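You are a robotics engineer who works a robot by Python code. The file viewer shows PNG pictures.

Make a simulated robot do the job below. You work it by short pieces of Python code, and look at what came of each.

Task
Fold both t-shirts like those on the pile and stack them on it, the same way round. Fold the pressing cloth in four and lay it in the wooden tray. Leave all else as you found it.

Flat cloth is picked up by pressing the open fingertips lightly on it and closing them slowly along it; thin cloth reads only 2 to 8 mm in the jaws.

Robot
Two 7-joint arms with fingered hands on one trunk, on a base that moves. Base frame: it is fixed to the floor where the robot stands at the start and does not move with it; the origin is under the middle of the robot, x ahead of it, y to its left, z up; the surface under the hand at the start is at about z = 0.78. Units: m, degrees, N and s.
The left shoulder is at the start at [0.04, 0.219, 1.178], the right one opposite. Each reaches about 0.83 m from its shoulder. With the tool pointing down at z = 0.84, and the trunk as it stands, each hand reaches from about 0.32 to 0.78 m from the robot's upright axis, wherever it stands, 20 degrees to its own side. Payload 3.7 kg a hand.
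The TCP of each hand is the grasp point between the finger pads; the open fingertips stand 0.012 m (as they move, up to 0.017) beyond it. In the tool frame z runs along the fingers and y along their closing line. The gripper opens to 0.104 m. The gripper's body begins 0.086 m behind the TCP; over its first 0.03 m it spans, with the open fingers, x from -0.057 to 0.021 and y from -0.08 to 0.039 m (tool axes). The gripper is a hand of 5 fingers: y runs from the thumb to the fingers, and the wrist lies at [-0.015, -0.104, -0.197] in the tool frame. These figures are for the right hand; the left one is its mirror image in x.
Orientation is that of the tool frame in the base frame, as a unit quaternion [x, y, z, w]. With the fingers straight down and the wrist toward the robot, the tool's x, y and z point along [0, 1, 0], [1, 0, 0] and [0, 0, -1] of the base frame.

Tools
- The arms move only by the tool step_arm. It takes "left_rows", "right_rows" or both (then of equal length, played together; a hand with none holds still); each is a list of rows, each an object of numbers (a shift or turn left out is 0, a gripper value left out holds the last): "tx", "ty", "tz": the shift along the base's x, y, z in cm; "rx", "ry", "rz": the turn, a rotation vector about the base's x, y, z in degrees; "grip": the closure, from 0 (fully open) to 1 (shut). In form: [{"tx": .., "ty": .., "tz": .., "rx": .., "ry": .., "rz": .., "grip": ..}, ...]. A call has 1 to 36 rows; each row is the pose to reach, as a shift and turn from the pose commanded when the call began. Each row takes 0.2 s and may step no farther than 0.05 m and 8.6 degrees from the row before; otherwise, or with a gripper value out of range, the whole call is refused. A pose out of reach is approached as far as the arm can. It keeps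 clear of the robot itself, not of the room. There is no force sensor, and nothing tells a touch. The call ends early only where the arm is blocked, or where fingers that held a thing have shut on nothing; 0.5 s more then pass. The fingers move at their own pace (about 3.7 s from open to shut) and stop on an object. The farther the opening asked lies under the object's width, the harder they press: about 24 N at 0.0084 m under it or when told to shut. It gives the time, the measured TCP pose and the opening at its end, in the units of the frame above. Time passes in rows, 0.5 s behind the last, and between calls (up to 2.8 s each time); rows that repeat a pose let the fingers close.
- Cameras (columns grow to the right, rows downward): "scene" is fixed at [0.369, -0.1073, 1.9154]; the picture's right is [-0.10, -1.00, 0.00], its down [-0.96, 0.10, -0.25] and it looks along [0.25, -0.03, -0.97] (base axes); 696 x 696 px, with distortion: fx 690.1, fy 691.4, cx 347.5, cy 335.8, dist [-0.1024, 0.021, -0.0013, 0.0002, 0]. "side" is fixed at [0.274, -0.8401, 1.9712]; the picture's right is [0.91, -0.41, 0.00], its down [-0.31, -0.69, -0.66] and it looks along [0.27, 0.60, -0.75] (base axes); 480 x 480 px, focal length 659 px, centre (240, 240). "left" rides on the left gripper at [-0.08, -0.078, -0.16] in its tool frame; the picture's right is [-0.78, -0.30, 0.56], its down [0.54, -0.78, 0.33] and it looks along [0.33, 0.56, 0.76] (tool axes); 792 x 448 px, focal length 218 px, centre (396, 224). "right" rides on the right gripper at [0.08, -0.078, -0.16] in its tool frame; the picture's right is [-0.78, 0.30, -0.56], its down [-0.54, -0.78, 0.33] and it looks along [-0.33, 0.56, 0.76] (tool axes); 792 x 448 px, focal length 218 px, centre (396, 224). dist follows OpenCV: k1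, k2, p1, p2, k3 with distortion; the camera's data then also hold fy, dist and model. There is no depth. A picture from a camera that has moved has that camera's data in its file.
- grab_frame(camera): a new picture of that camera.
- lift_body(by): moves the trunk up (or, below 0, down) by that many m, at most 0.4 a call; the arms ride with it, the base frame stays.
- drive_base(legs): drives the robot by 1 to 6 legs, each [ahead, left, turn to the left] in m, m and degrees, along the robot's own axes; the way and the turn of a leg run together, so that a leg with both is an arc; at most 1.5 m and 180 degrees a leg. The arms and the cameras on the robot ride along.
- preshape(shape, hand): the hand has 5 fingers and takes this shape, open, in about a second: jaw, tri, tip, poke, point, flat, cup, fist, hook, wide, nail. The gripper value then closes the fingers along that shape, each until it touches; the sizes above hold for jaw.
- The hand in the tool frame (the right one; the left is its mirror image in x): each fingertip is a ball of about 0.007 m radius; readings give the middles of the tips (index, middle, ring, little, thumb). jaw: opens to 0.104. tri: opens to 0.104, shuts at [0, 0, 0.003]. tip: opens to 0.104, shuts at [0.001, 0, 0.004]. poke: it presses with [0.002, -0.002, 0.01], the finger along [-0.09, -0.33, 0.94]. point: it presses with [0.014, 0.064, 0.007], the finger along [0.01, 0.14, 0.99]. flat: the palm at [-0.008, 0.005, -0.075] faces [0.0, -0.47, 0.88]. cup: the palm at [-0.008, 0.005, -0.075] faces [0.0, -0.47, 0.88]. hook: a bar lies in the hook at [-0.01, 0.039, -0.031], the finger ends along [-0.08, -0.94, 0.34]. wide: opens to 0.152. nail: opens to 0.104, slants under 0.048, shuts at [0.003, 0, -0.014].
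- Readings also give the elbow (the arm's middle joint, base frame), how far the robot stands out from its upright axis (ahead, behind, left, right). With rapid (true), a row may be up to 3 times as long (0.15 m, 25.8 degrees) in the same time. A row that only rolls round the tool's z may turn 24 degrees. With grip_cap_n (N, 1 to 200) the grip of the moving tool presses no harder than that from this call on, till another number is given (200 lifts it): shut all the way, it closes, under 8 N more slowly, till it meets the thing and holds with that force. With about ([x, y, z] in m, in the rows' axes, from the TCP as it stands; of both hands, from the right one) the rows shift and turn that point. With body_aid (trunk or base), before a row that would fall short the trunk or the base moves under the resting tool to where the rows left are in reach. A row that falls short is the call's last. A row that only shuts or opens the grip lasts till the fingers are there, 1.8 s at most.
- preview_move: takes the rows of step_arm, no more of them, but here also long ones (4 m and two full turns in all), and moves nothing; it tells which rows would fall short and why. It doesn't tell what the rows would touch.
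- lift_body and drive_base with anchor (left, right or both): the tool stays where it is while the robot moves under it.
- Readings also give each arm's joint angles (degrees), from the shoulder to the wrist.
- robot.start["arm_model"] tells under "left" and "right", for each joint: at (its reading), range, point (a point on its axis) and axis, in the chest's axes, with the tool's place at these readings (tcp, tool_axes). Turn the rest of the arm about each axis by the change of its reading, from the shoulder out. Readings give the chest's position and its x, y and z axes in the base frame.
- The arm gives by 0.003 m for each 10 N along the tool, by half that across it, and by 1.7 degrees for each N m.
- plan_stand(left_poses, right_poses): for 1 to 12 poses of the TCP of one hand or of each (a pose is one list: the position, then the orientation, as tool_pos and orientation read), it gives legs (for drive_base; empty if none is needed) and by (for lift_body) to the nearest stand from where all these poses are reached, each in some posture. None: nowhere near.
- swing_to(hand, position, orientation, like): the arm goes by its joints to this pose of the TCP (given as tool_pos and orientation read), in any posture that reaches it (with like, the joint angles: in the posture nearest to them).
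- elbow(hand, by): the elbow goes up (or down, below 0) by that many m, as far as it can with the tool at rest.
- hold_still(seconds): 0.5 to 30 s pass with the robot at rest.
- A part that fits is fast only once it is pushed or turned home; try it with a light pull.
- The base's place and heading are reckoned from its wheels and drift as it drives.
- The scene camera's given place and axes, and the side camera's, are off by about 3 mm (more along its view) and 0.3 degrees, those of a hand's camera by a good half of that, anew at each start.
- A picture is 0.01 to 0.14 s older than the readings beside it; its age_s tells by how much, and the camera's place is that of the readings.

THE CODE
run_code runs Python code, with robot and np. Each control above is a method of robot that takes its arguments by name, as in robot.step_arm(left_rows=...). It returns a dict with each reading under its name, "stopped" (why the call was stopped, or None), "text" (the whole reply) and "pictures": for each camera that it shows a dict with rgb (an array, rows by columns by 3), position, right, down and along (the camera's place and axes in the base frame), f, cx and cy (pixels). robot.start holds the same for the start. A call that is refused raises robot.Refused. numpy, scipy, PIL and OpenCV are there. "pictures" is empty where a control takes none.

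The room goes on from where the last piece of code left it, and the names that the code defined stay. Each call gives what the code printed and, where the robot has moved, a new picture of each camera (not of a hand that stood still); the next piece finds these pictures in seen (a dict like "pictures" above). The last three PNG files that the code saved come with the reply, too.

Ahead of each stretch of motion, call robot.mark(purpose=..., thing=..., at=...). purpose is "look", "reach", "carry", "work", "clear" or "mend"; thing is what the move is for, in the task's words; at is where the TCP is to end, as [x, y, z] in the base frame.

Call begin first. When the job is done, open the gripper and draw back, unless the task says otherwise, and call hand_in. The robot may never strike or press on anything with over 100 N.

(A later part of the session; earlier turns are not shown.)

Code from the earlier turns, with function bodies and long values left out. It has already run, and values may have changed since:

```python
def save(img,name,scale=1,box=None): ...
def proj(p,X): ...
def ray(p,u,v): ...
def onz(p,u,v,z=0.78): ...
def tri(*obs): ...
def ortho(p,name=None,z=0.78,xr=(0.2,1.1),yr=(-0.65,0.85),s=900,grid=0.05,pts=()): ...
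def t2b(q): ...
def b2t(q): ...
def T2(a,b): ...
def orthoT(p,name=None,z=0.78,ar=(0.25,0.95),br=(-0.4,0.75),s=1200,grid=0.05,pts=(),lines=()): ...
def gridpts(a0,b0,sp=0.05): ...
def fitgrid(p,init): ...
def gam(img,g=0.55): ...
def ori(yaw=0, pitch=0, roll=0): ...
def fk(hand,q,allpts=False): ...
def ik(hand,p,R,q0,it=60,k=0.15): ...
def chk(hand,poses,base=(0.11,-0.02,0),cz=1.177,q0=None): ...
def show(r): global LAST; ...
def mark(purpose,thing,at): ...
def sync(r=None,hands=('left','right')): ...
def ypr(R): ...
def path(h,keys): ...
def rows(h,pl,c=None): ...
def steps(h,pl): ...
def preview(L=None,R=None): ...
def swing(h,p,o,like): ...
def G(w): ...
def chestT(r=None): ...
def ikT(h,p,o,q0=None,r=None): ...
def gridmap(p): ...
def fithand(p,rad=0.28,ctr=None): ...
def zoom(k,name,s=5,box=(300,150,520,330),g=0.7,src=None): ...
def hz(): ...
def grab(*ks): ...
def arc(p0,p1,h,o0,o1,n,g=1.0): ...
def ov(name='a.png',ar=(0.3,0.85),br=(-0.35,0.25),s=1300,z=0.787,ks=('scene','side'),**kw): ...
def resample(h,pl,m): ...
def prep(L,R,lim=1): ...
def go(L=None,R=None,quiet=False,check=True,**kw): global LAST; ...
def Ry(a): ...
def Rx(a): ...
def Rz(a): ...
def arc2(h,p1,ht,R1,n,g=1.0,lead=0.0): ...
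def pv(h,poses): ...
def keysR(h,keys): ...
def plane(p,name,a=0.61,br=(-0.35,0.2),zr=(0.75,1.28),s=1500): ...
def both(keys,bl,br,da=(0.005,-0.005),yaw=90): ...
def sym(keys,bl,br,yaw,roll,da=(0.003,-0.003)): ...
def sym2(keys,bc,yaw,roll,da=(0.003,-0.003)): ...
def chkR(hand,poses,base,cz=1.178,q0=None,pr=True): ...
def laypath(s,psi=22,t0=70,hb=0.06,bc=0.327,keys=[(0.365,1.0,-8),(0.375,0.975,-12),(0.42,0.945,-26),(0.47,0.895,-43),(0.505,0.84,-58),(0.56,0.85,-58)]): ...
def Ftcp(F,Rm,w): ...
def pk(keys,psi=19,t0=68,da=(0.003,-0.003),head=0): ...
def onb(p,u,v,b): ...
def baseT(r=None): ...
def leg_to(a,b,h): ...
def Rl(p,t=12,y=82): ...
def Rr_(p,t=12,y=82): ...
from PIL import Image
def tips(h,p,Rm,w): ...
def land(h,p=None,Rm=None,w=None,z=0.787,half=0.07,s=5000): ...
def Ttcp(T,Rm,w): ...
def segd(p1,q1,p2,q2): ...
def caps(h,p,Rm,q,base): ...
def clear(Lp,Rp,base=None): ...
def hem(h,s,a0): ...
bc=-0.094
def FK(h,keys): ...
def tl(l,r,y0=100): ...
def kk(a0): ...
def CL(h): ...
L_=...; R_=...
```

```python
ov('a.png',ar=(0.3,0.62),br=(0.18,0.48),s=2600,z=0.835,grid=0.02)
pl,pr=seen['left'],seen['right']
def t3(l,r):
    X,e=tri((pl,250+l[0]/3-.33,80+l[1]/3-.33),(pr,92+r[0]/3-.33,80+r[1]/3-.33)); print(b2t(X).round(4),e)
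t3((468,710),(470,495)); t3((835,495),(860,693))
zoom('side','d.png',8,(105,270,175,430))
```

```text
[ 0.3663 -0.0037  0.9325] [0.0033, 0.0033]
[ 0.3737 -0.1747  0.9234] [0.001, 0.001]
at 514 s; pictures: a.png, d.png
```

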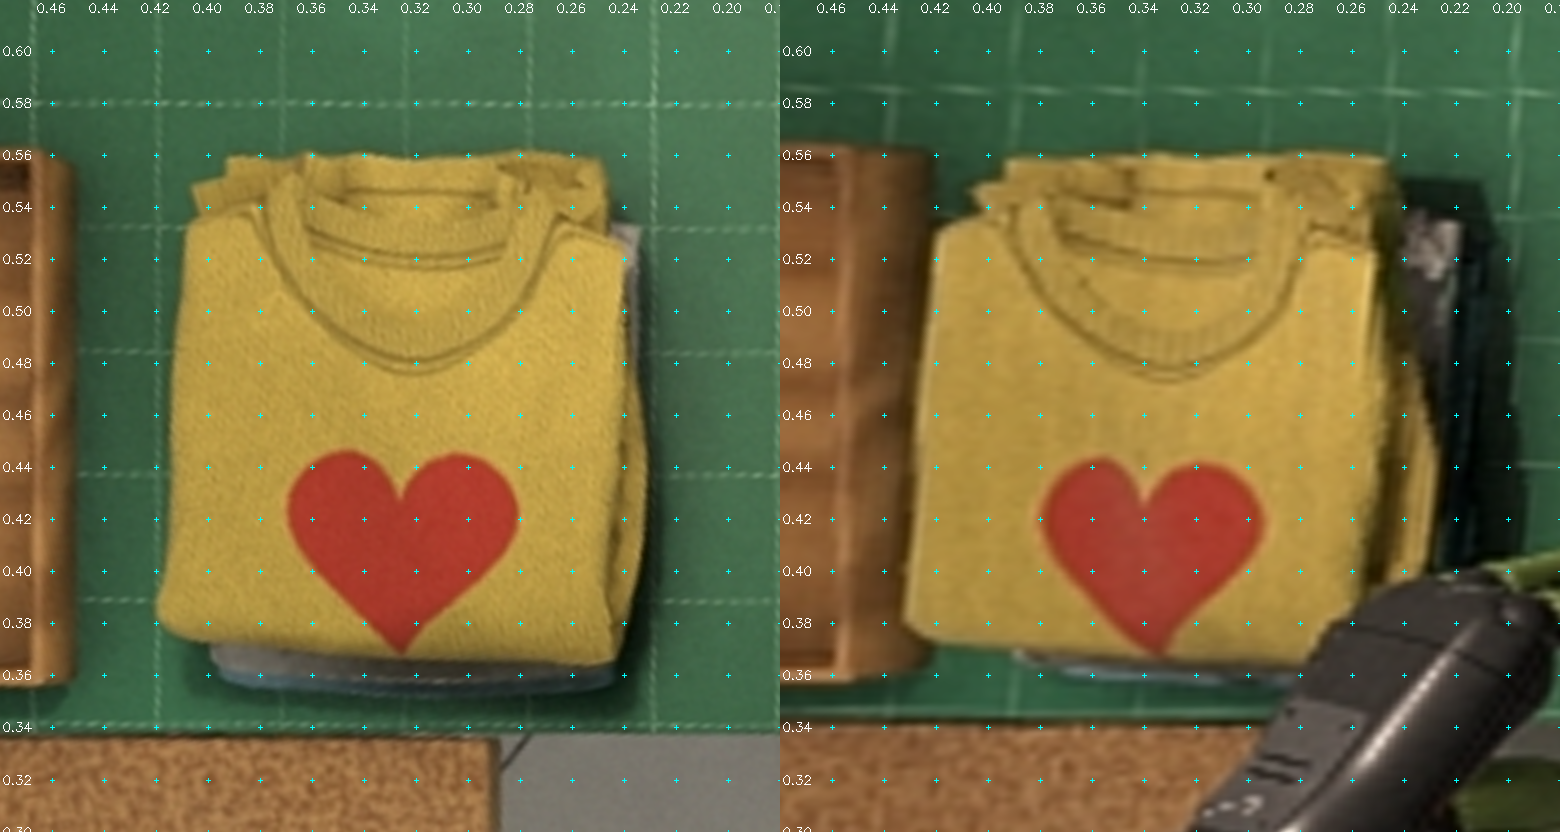

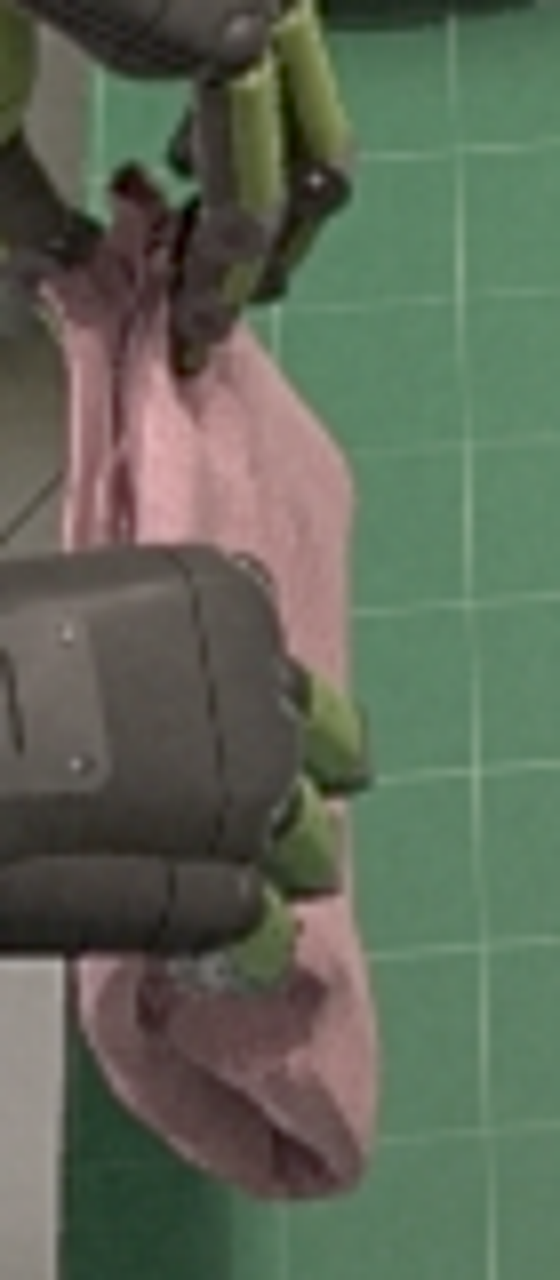

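```python
print(b2t(onb(seen['side'],143.8,419.4,-0.177)) if False else onb(seen['side'],143.8,419.4,-0.177))
mark('carry','pink t-shirt',(0.366,0.322,1.02))
r=robot.drive_base(legs=[leg_to(0.13,0.055,17)]); show(r); sync(r); print(baseT())
assert r['left_width']>0.003 and r['right_width']>0.003
L_,R_=pk([(16,0.366,0.322,1.022,-13,0.058,None,0.5)],da=(0.001,-0.001))
clear(L_,R_)
print(); chkR('left',[(x[0],x[1]) for x in L_[::5]],baseT())
```

```text
[ 0.40501189 -0.177       0.88971941]
t 516.1 stopped None
left [0.5433 0.2361 1.0269] ypr [ 10.9   1.  -17.6] w 0.0057 q [74.5, 39.4, -65.5, 123.5, 55.4, -82.0, 77.0] el [0.28 0.53 1.12]
right [0.5772 0.1247 1.0263] ypr [24.8  1.1 17.7] w 0.0081 q [65.5, 39.5, -54.7, 124.7, 54.1, -86.6, 70.5] el [ 0.51 -0.25  1.08]
[ 0.12574532  0.05199196 17.4       ]
0 0.037 ('cam', 'cam') err 0.000 0.000 | 1 0.037 ('cam', 'cam') err 0.000 0.000 | 2 0.037 ('cam', 'cam') err 0.000 0.000 | 3 0.036 ('cam', 'cam') err 0.000 0.000 | 4 0.036 ('cam', 'cam') err 0.000 0.000 | 5 0.036 ('cam', 'cam') err 0.000 0.000 | 6 0.036 ('cam', 'cam') err 0.000 0.000 | 7 0.035 ('cam', 'cam') err 0.000 0.000 | 8 0.035 ('cam', 'cam') err 0.000 0.000 | 9 0.035 ('cam', 'cam') err 0.000 0.000 | 10 0.036 ('cam', 'cam') err 0.000 0.000 | 11 0.036 ('cam', 'cam') err 0.000 0.000 | 12 0.036 ('cam', 'cam') err 0.000 0.000 | 13 0.036 ('cam', 'cam') err 0.000 0.000 | 14 0.036 ('cam', 'cam') err 0.000 0.000 | 15 0.036 ('cam', 'cam') err 0.000 0.000 | 
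left [0.541 0.238 1.027] [ 83.  42. -75. 123.  58. -75.  80.] err 0.000 0 elbow [0.27 0.54 1.15]
left [0.487 0.282 1.025] [ 83.  56. -75. 129.  70. -70.  69.] err 0.000 0 elbow [0.21 0.57 1.16]
left [0.408 0.347 1.023] [ 79.  75. -69. 132.  90. -68.  44.] err 0.000 0 elbow [0.1  0.59 1.17]
left [0.366 0.38  1.022] [ 75.  85. -64. 131. 101. -69.  30.] err 0.000 0 elbow [0.05 0.59 1.17]
at 516 s; pictures: scene, right, left, side
```

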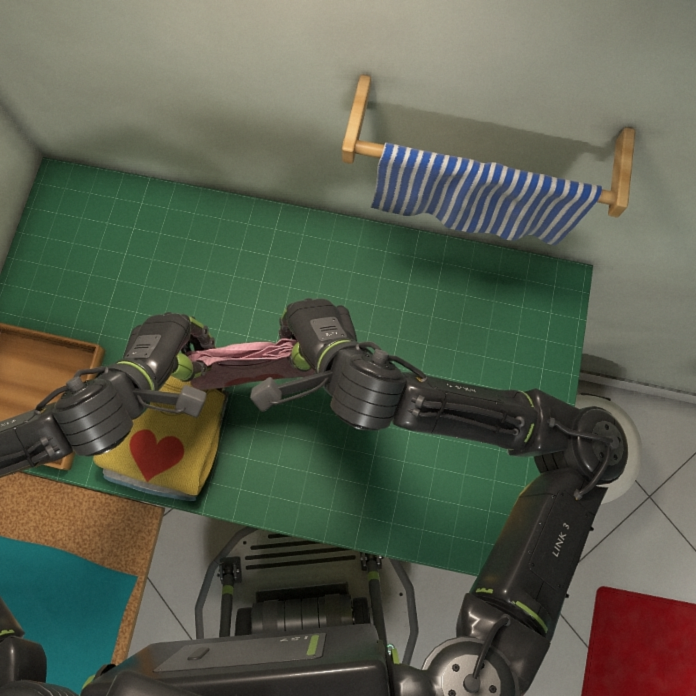

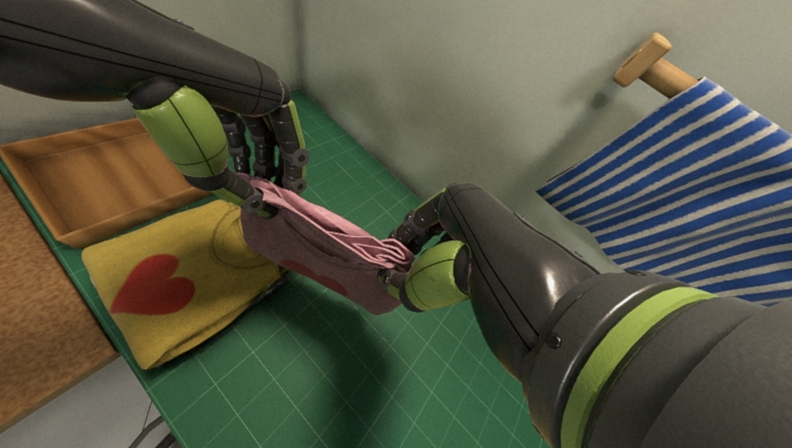

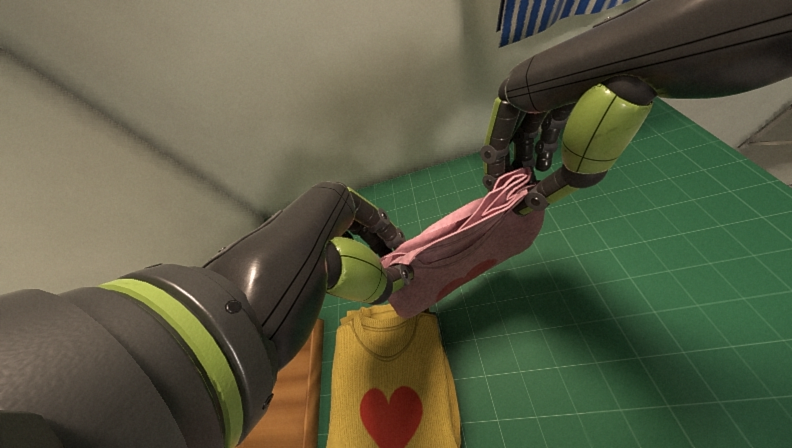

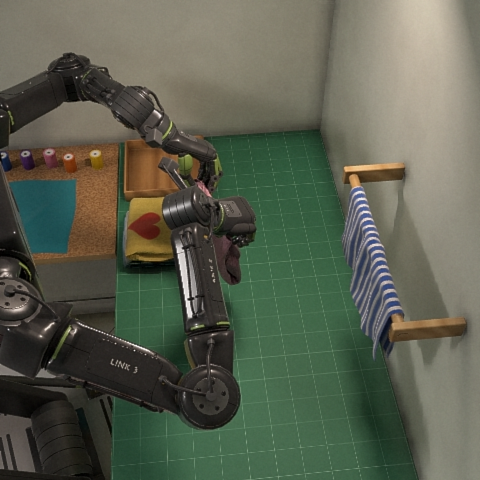

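```python
zoom('left','l.png',5,(300,290,500,448)); zoom('right','r.png',5,(70,190,290,380))
for k in ('left','right'):
    orthoT(seen[k],'tmp.bmp',z=0.851,ar=(0.33,0.55),br=(0.22,0.44),s=3000,grid=0.02); globals()['im_'+k]=np.array(Image.open('tmp.bmp'))
orthoT(seen['scene'],'tmp.bmp',z=0.851,ar=(0.33,0.55),br=(0.22,0.44),s=3000,grid=0.02)
Image.fromarray(np.hstack([im_left,im_right,np.array(Image.open('tmp.bmp'))])).save('a.png')
```

```text
at 516 s; pictures: l.png, r.png, a.png
```

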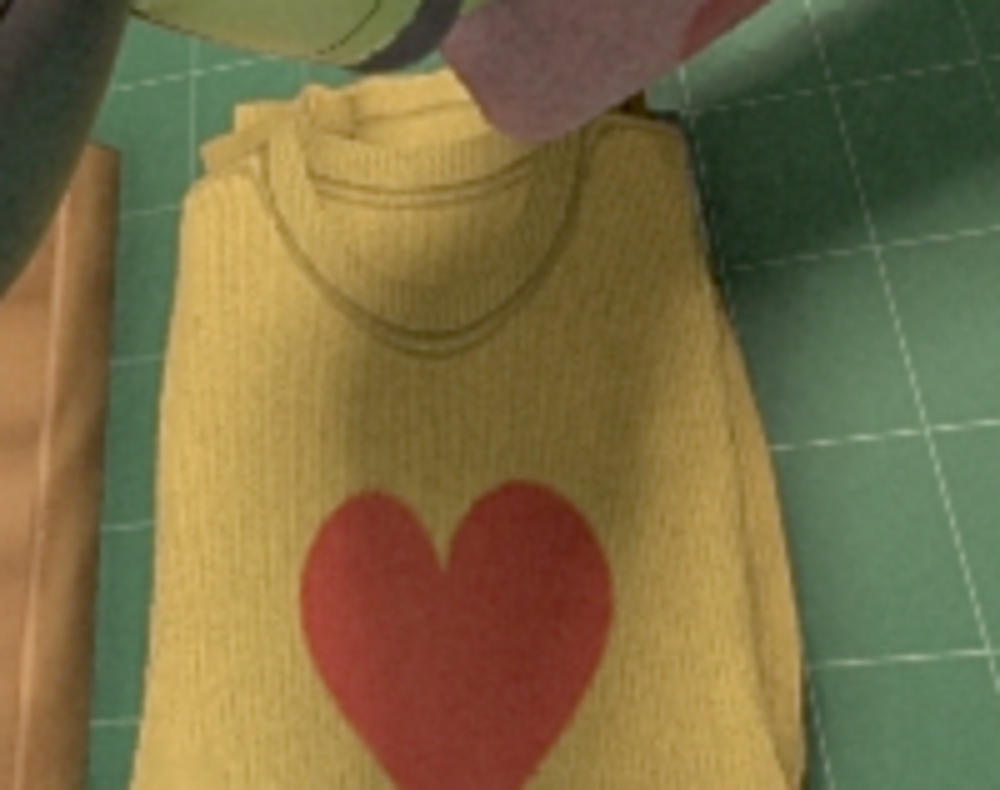

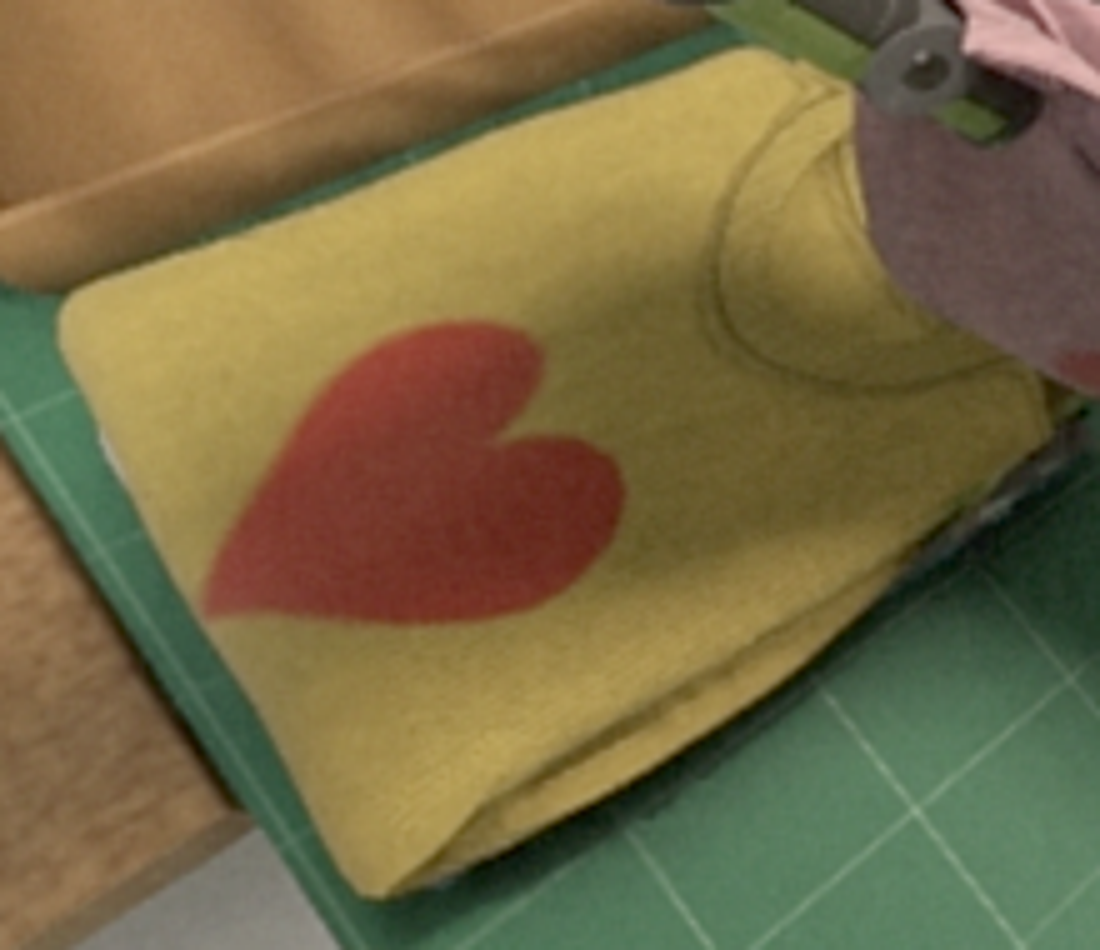

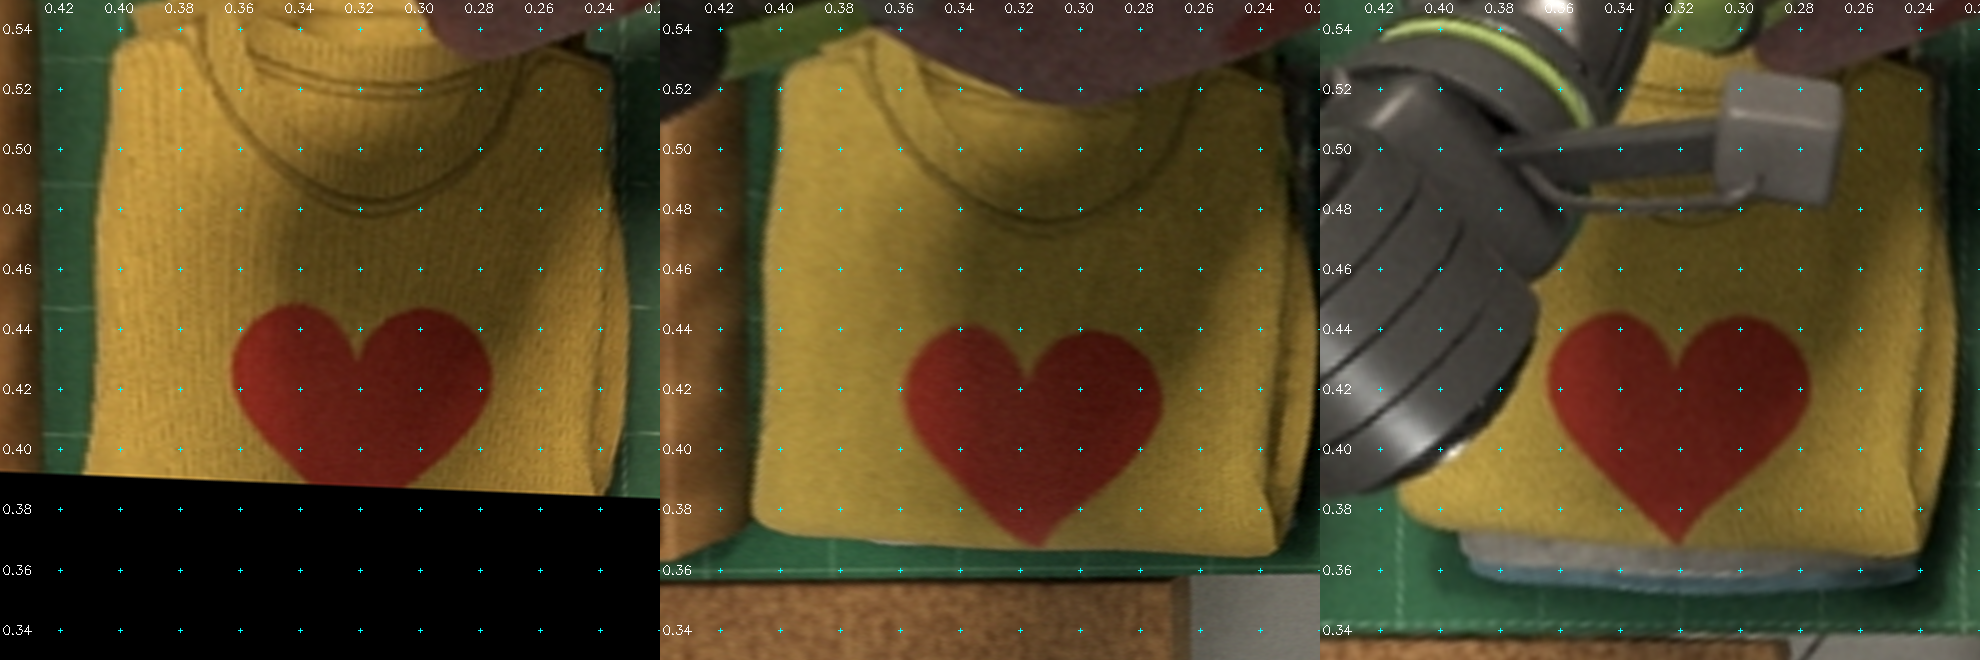

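```python
L_,R_=pk([(10,0.44,0.272,1.03,-7,0.058,None,6),(18,0.368,0.317,1.012,-13,0.058,None,-1)],da=(0.002,-0.002))
go(L_,R_,grip_cap_n=12)
grab()
zoom('side','d.png',8,(105,160,225,290))
zoom('left','l.png',3,(250,80,700,448)); zoom('right','r.png',3,(92,80,542,448))
```

```text
t 522.9 stopped None
left [0.3706 0.3739 1.0119] ypr [ -8.1 -11.5 -19.3] w 0.0057 q [64.4, 82.8, -55.0, 131.4, 98.6, -68.8, 30.0] el [0.06 0.59 1.16]
right [0.3645 0.2593 1.012 ] ypr [  6.3 -11.7  19.1] w 0.0081 q [94.3, -0.8, -85.5, 123.0, 66.1, -98.4, 141.0] el [ 0.52 -0.03  1.2 ]
left dev mm [-0.4 -1.1 -0.1]
right dev mm [-0.5  0.3 -0. ]
at 523 s; pictures: scene, right, left, side, d.png, l.png, r.png
```

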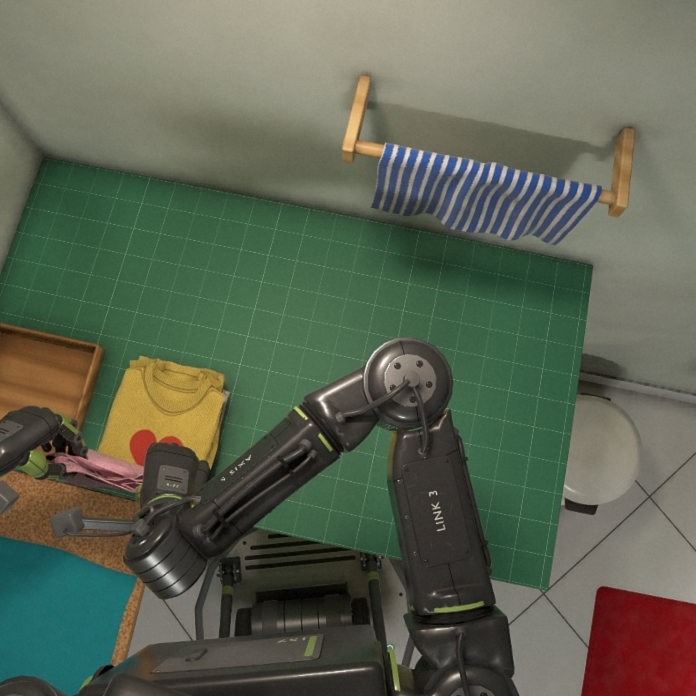

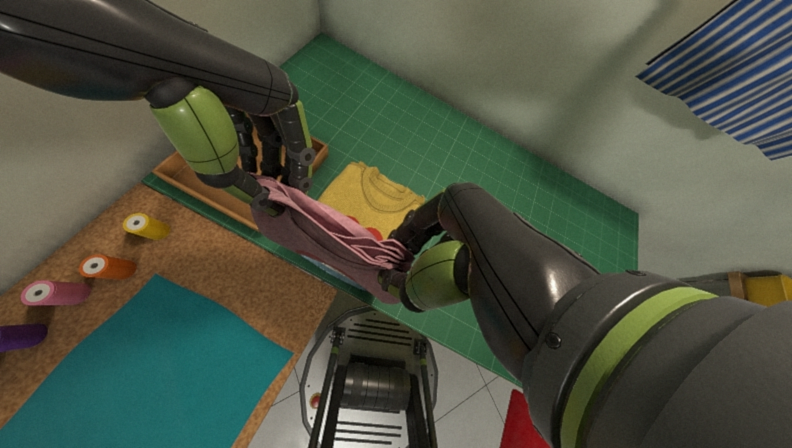

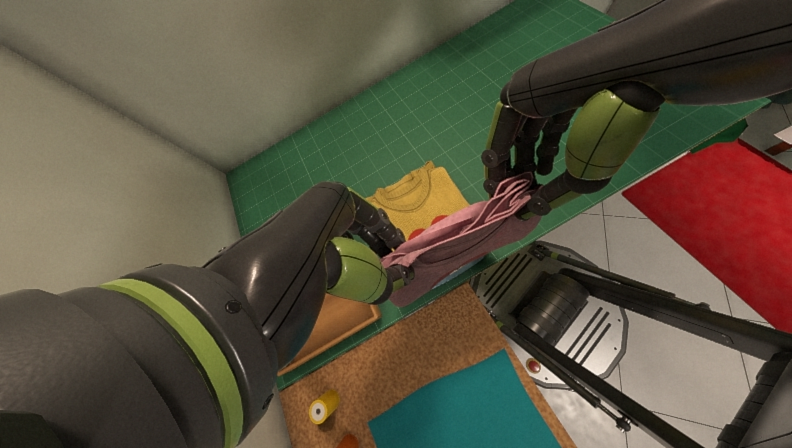

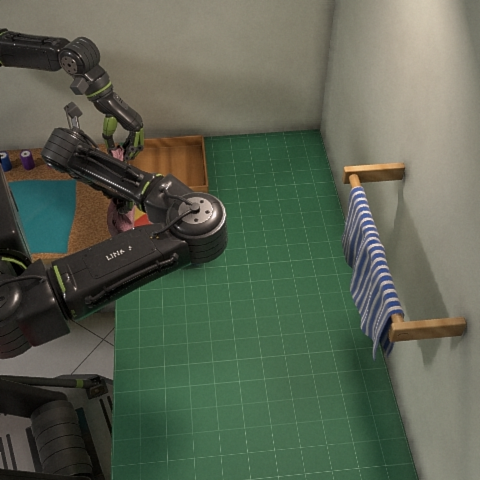

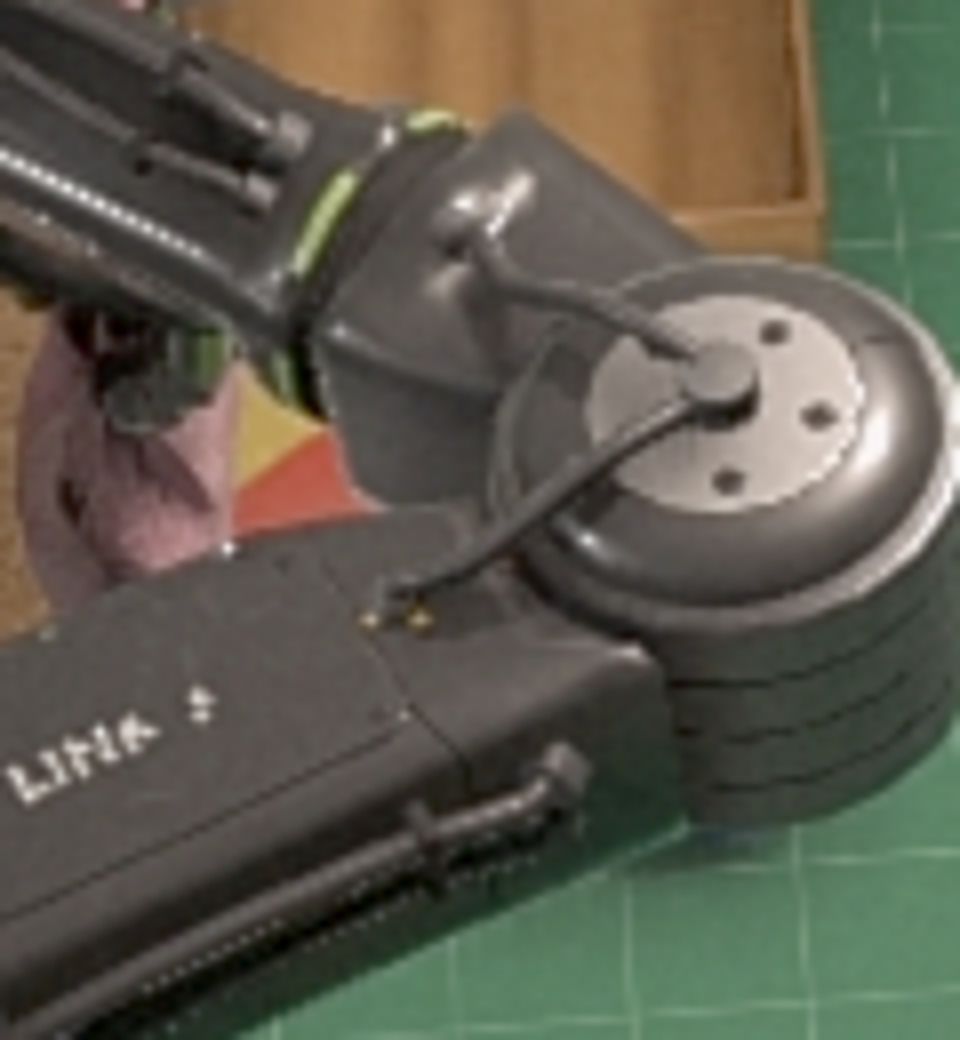

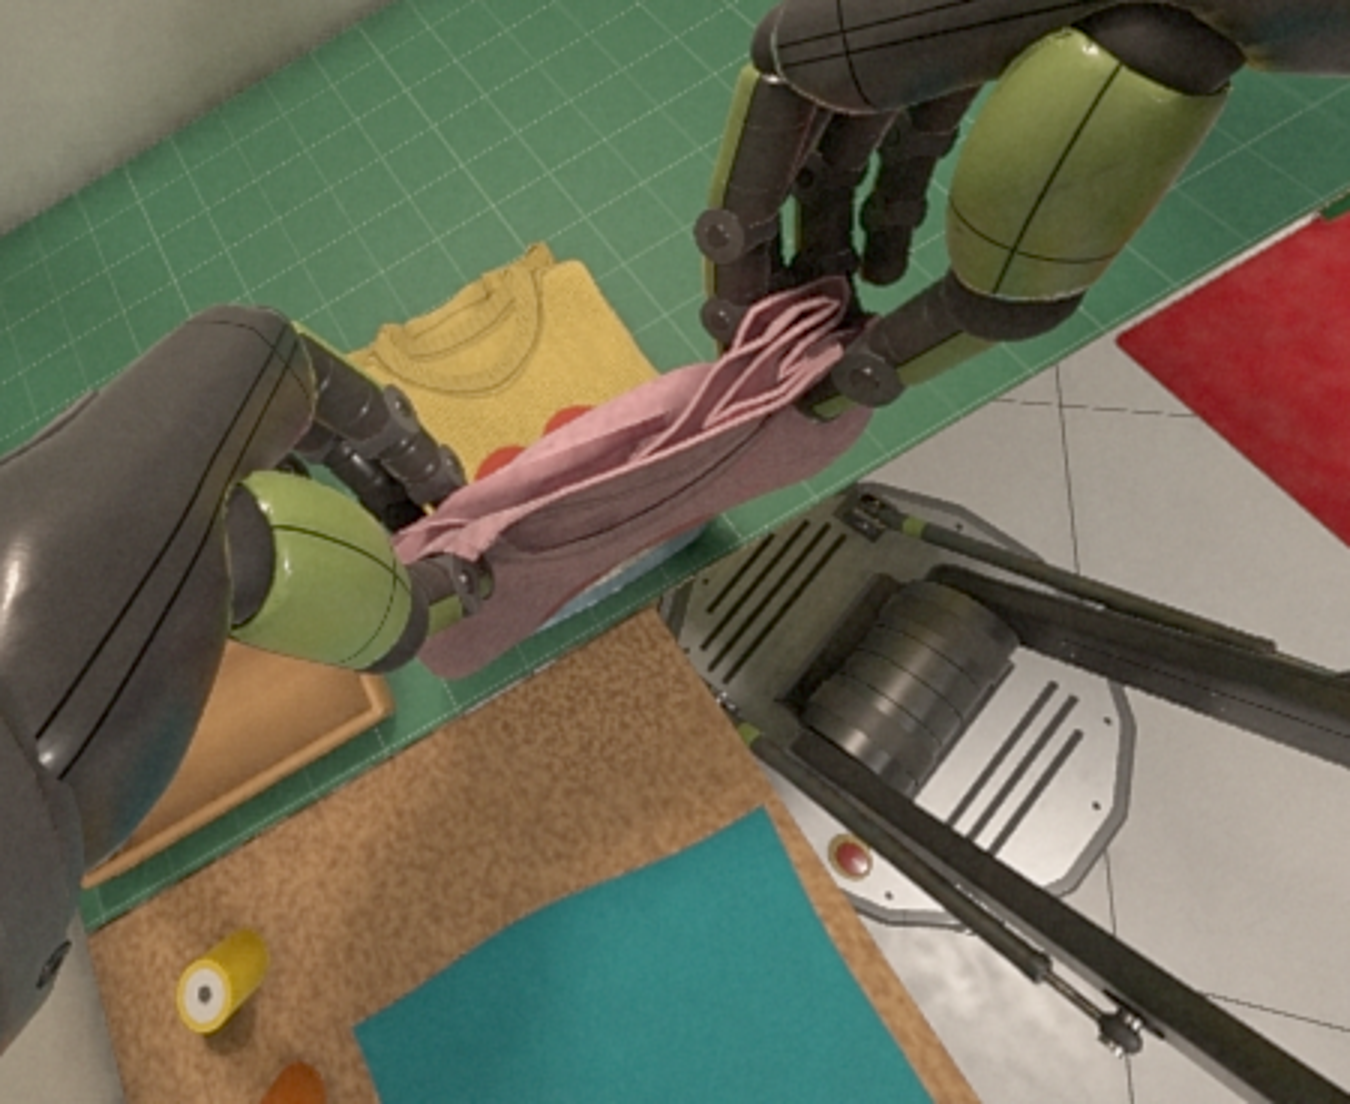

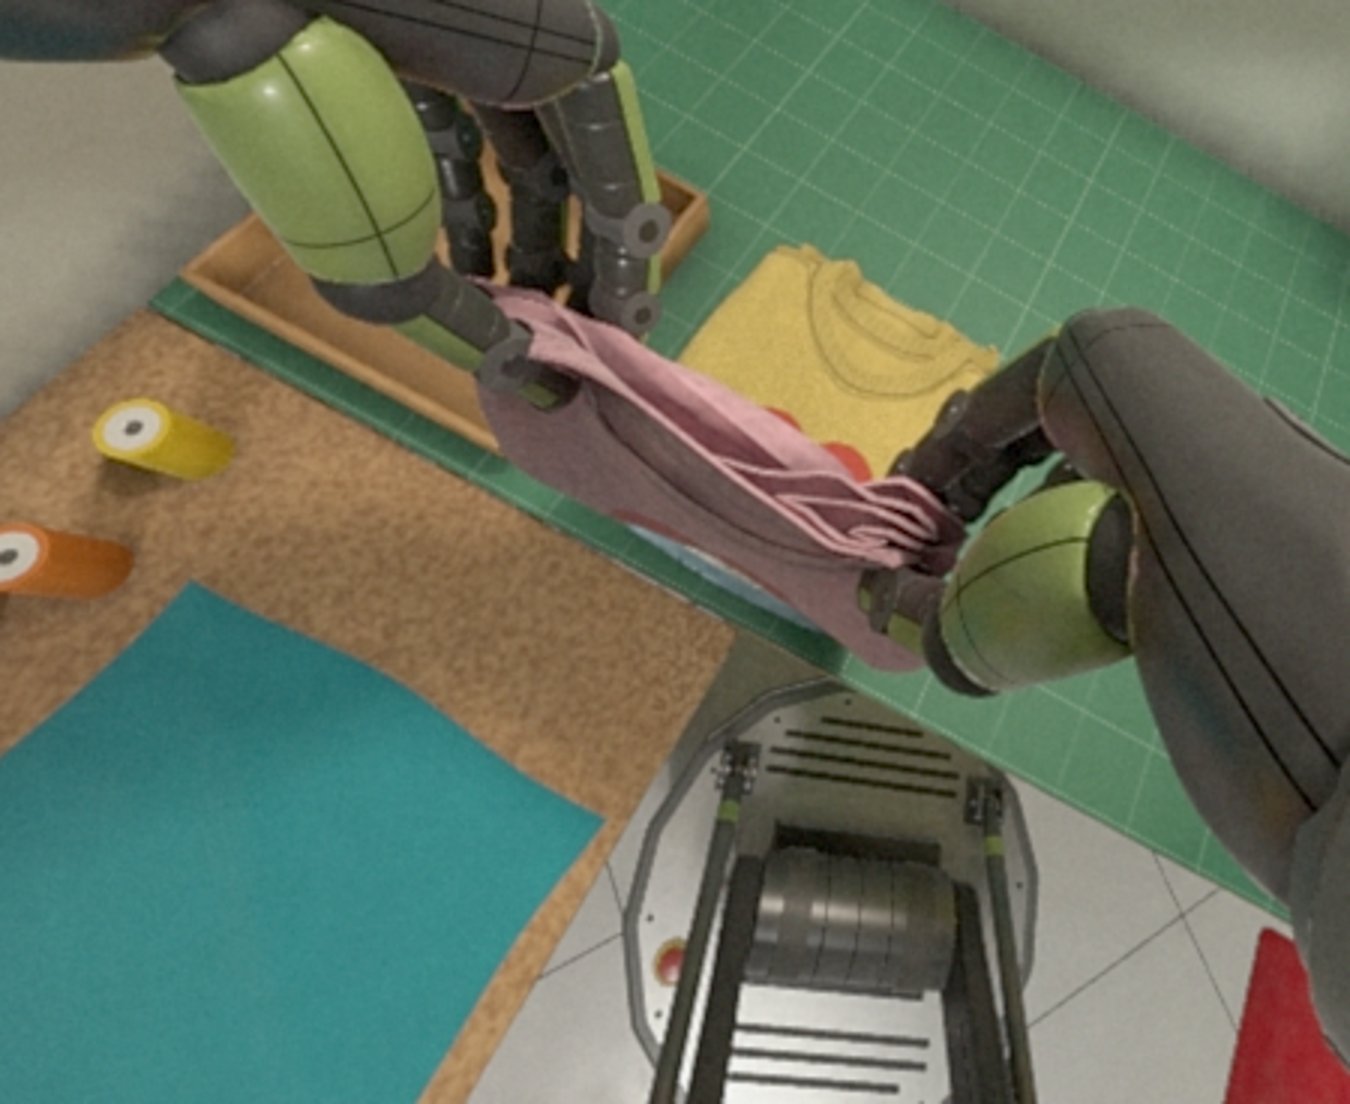

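```python
mark('carry','pink t-shirt',(0.503,0.317,0.879))
L_,R_=pk([(4,0.374,0.317,0.990,-16,0.058),(9,0.42,0.317,0.966,-28,0.058),(14,0.468,0.316,0.923,-42,0.058),(20,0.502,0.315,0.879,-52,0.058)],da=(0.002,-0.002),head=-1)
go(L_,R_,grip_cap_n=12)
grab()
ov('a.png',ar=(0.3,0.62),br=(0.18,0.48),s=2600,z=0.87,grid=0.02)
zoom('left','l.png',3,(250,80,700,448)); zoom('right','r.png',3,(92,80,542,448))
```

```text
t 527.5 stopped None
left [0.505  0.3717 0.8791] ypr [-11.9 -50.1 -26.2] w 0.0057 q [68.8, 33.6, -72.0, 67.0, 92.5, -97.4, 20.7] el [0.3  0.5  1.08]
right [0.4986 0.2573 0.8795] ypr [ 10.  -50.3  26. ] w 0.0081 q [70.6, 16.2, -82.7, 84.5, 86.6, -72.6, 90.7] el [ 0.53 -0.12  1.08]
left dev mm [-0.  -1.3  0.1]
right dev mm [-0.4  0.3  0.5]
at 528 s; pictures: scene, right, left, side, a.png, l.png, r.png
```

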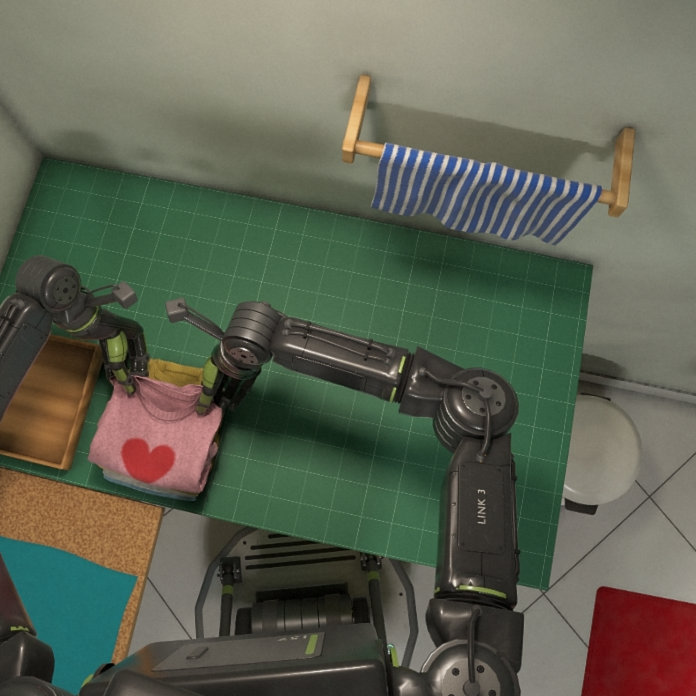

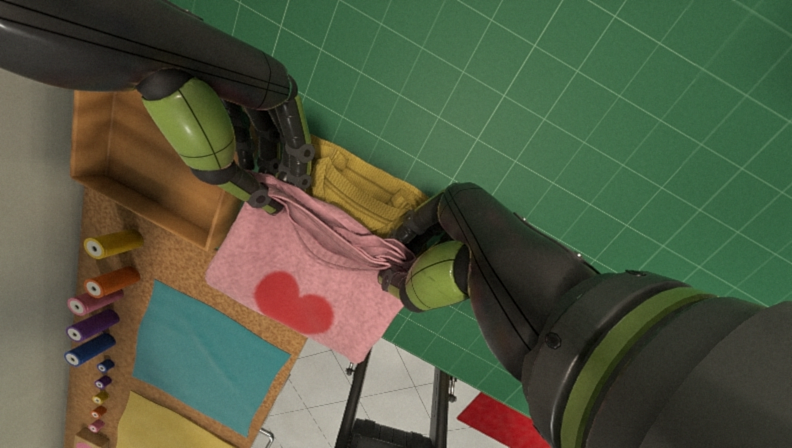

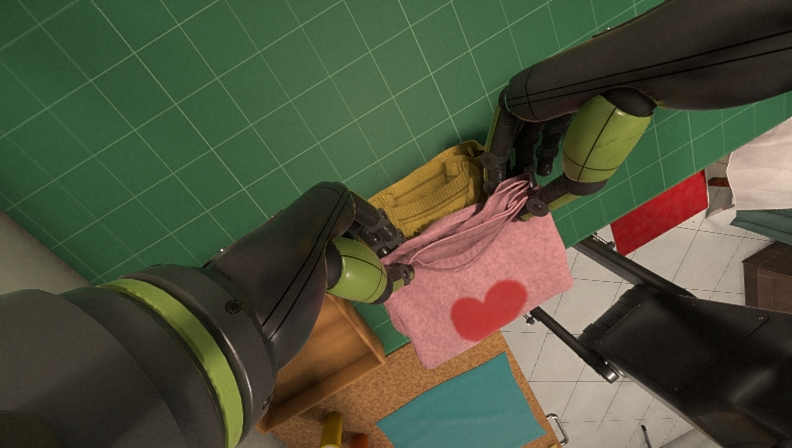

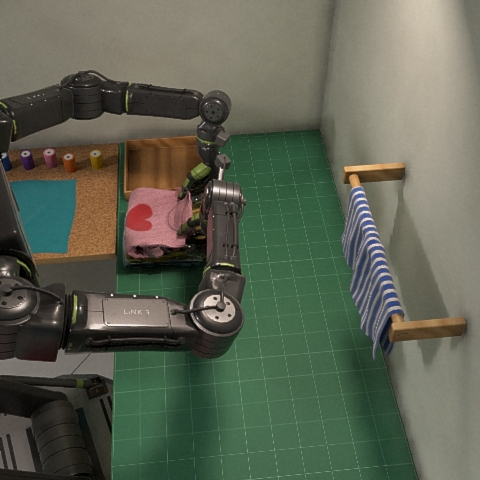

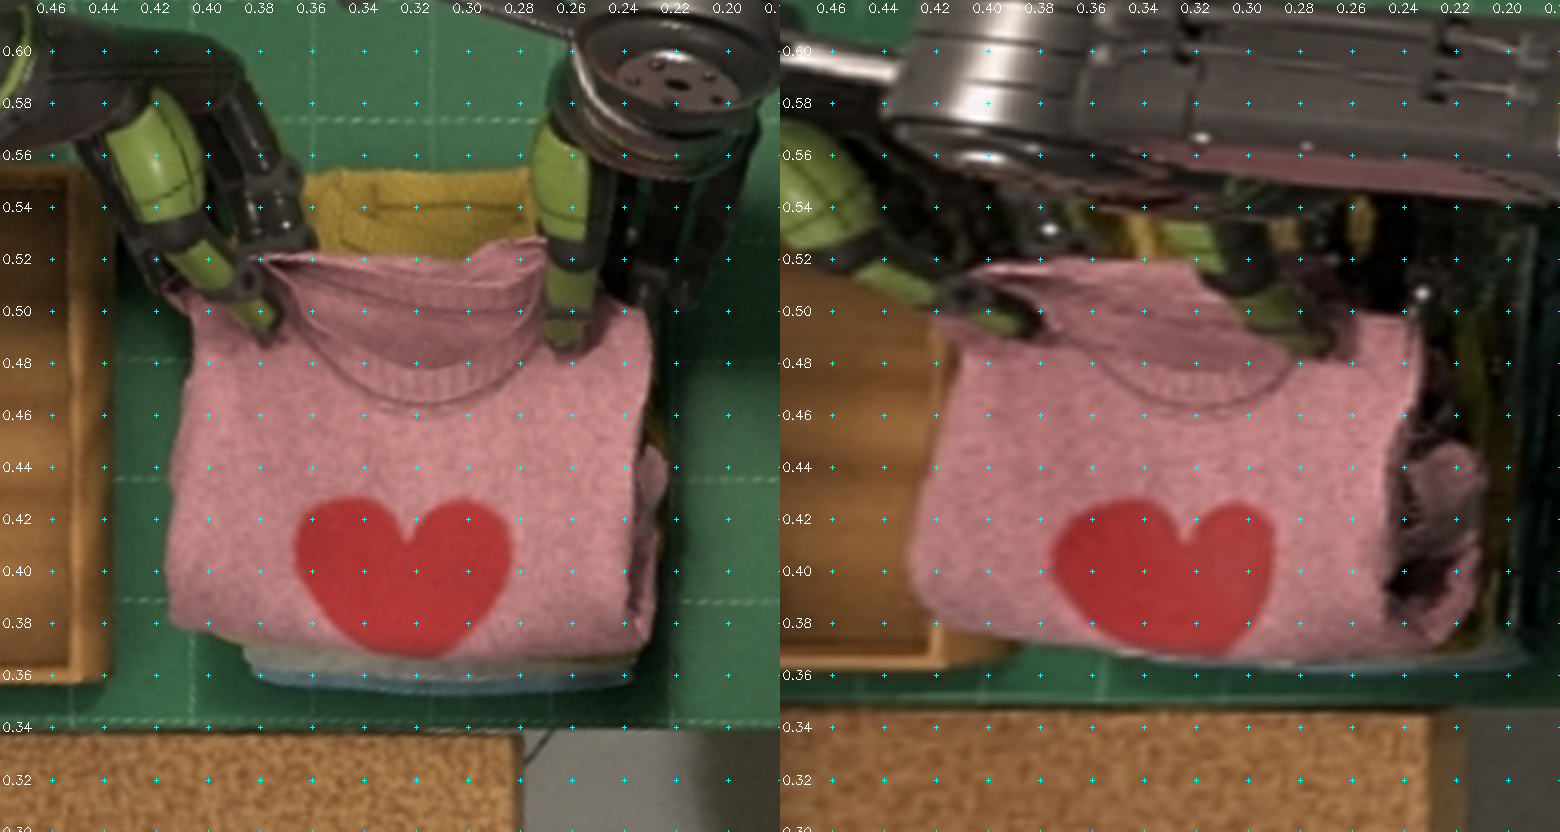

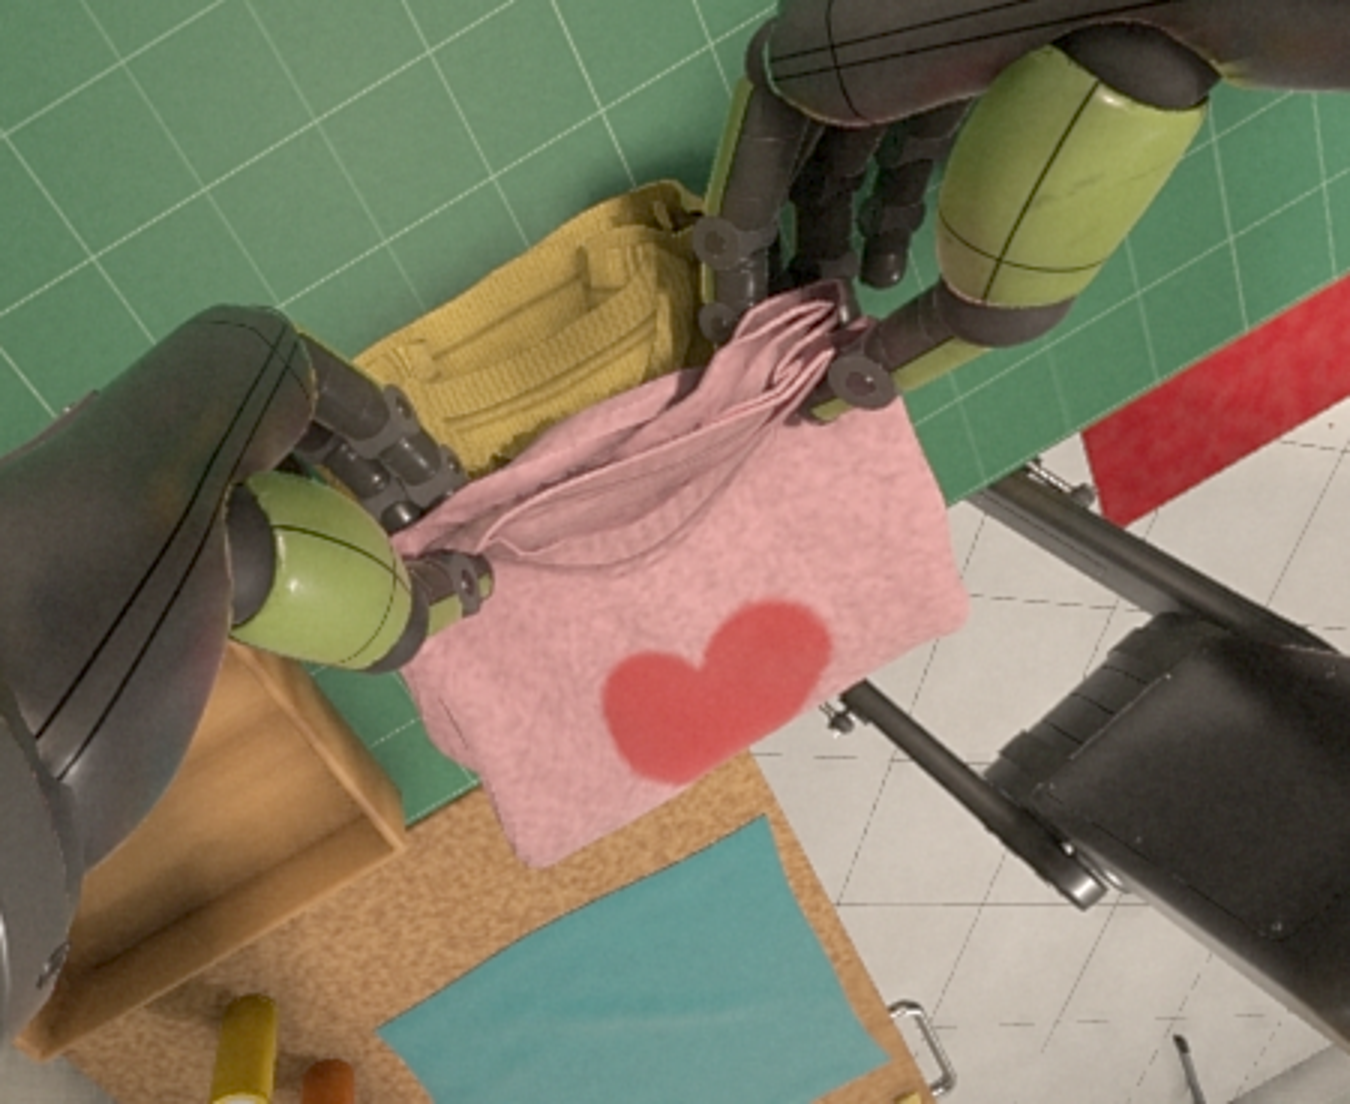

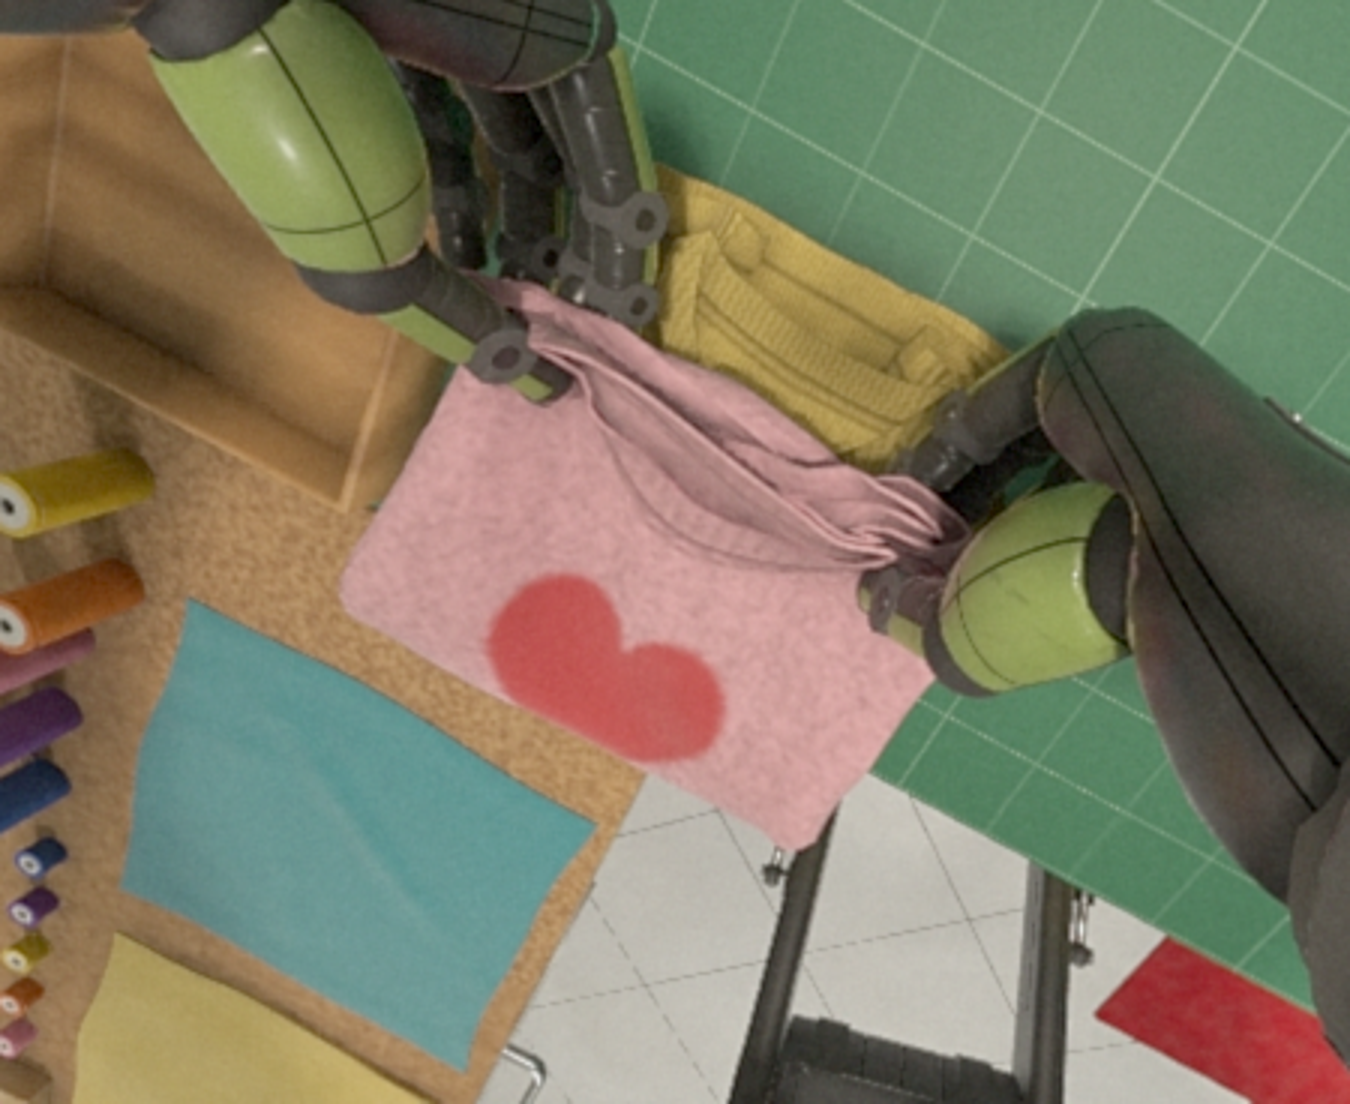

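```python
mark('clear','pink t-shirt',(0.59,0.315,0.93))
L_,R_=pk([(4,0.513,0.315,0.876,-54,0.058,1.0),(9,0.513,0.315,0.881,-54,0.059,G(0.021)),(17,0.575,0.315,0.881,-54,0.062,G(0.023)),(22,0.595,0.315,0.93,-42,0.066,G(0.025))],da=(0.002,-0.002),head=-1)
go(L_,R_,grip_cap_n=12)
grab()
ov('a.png',ar=(0.3,0.62),br=(0.18,0.48),s=2600,z=0.87,grid=0.02)
zoom('left','l.png',3,(250,80,700,448)); zoom('right','r.png',3,(92,80,542,448))
```

```text
t 533.4 stopped None
left [0.5981 0.381  0.9297] ypr [-10.4 -40.6 -24.2] w 0.0249 q [78.2, 21.3, -69.2, 43.2, 89.2, -96.5, 8.2] el [0.35 0.46 1.12]
right [0.5912 0.2485 0.9301] ypr [  8.1 -40.8  23.4] w 0.0253 q [78.7, 15.9, -80.5, 74.7, 86.3, -76.5, 81.1] el [ 0.54 -0.12  1.12]
left dev mm [-0.1 -0.  -0.3]
right dev mm [-0.6 -0.5  0.1]
at 533 s; pictures: scene, right, left, side, a.png, l.png, r.png
```

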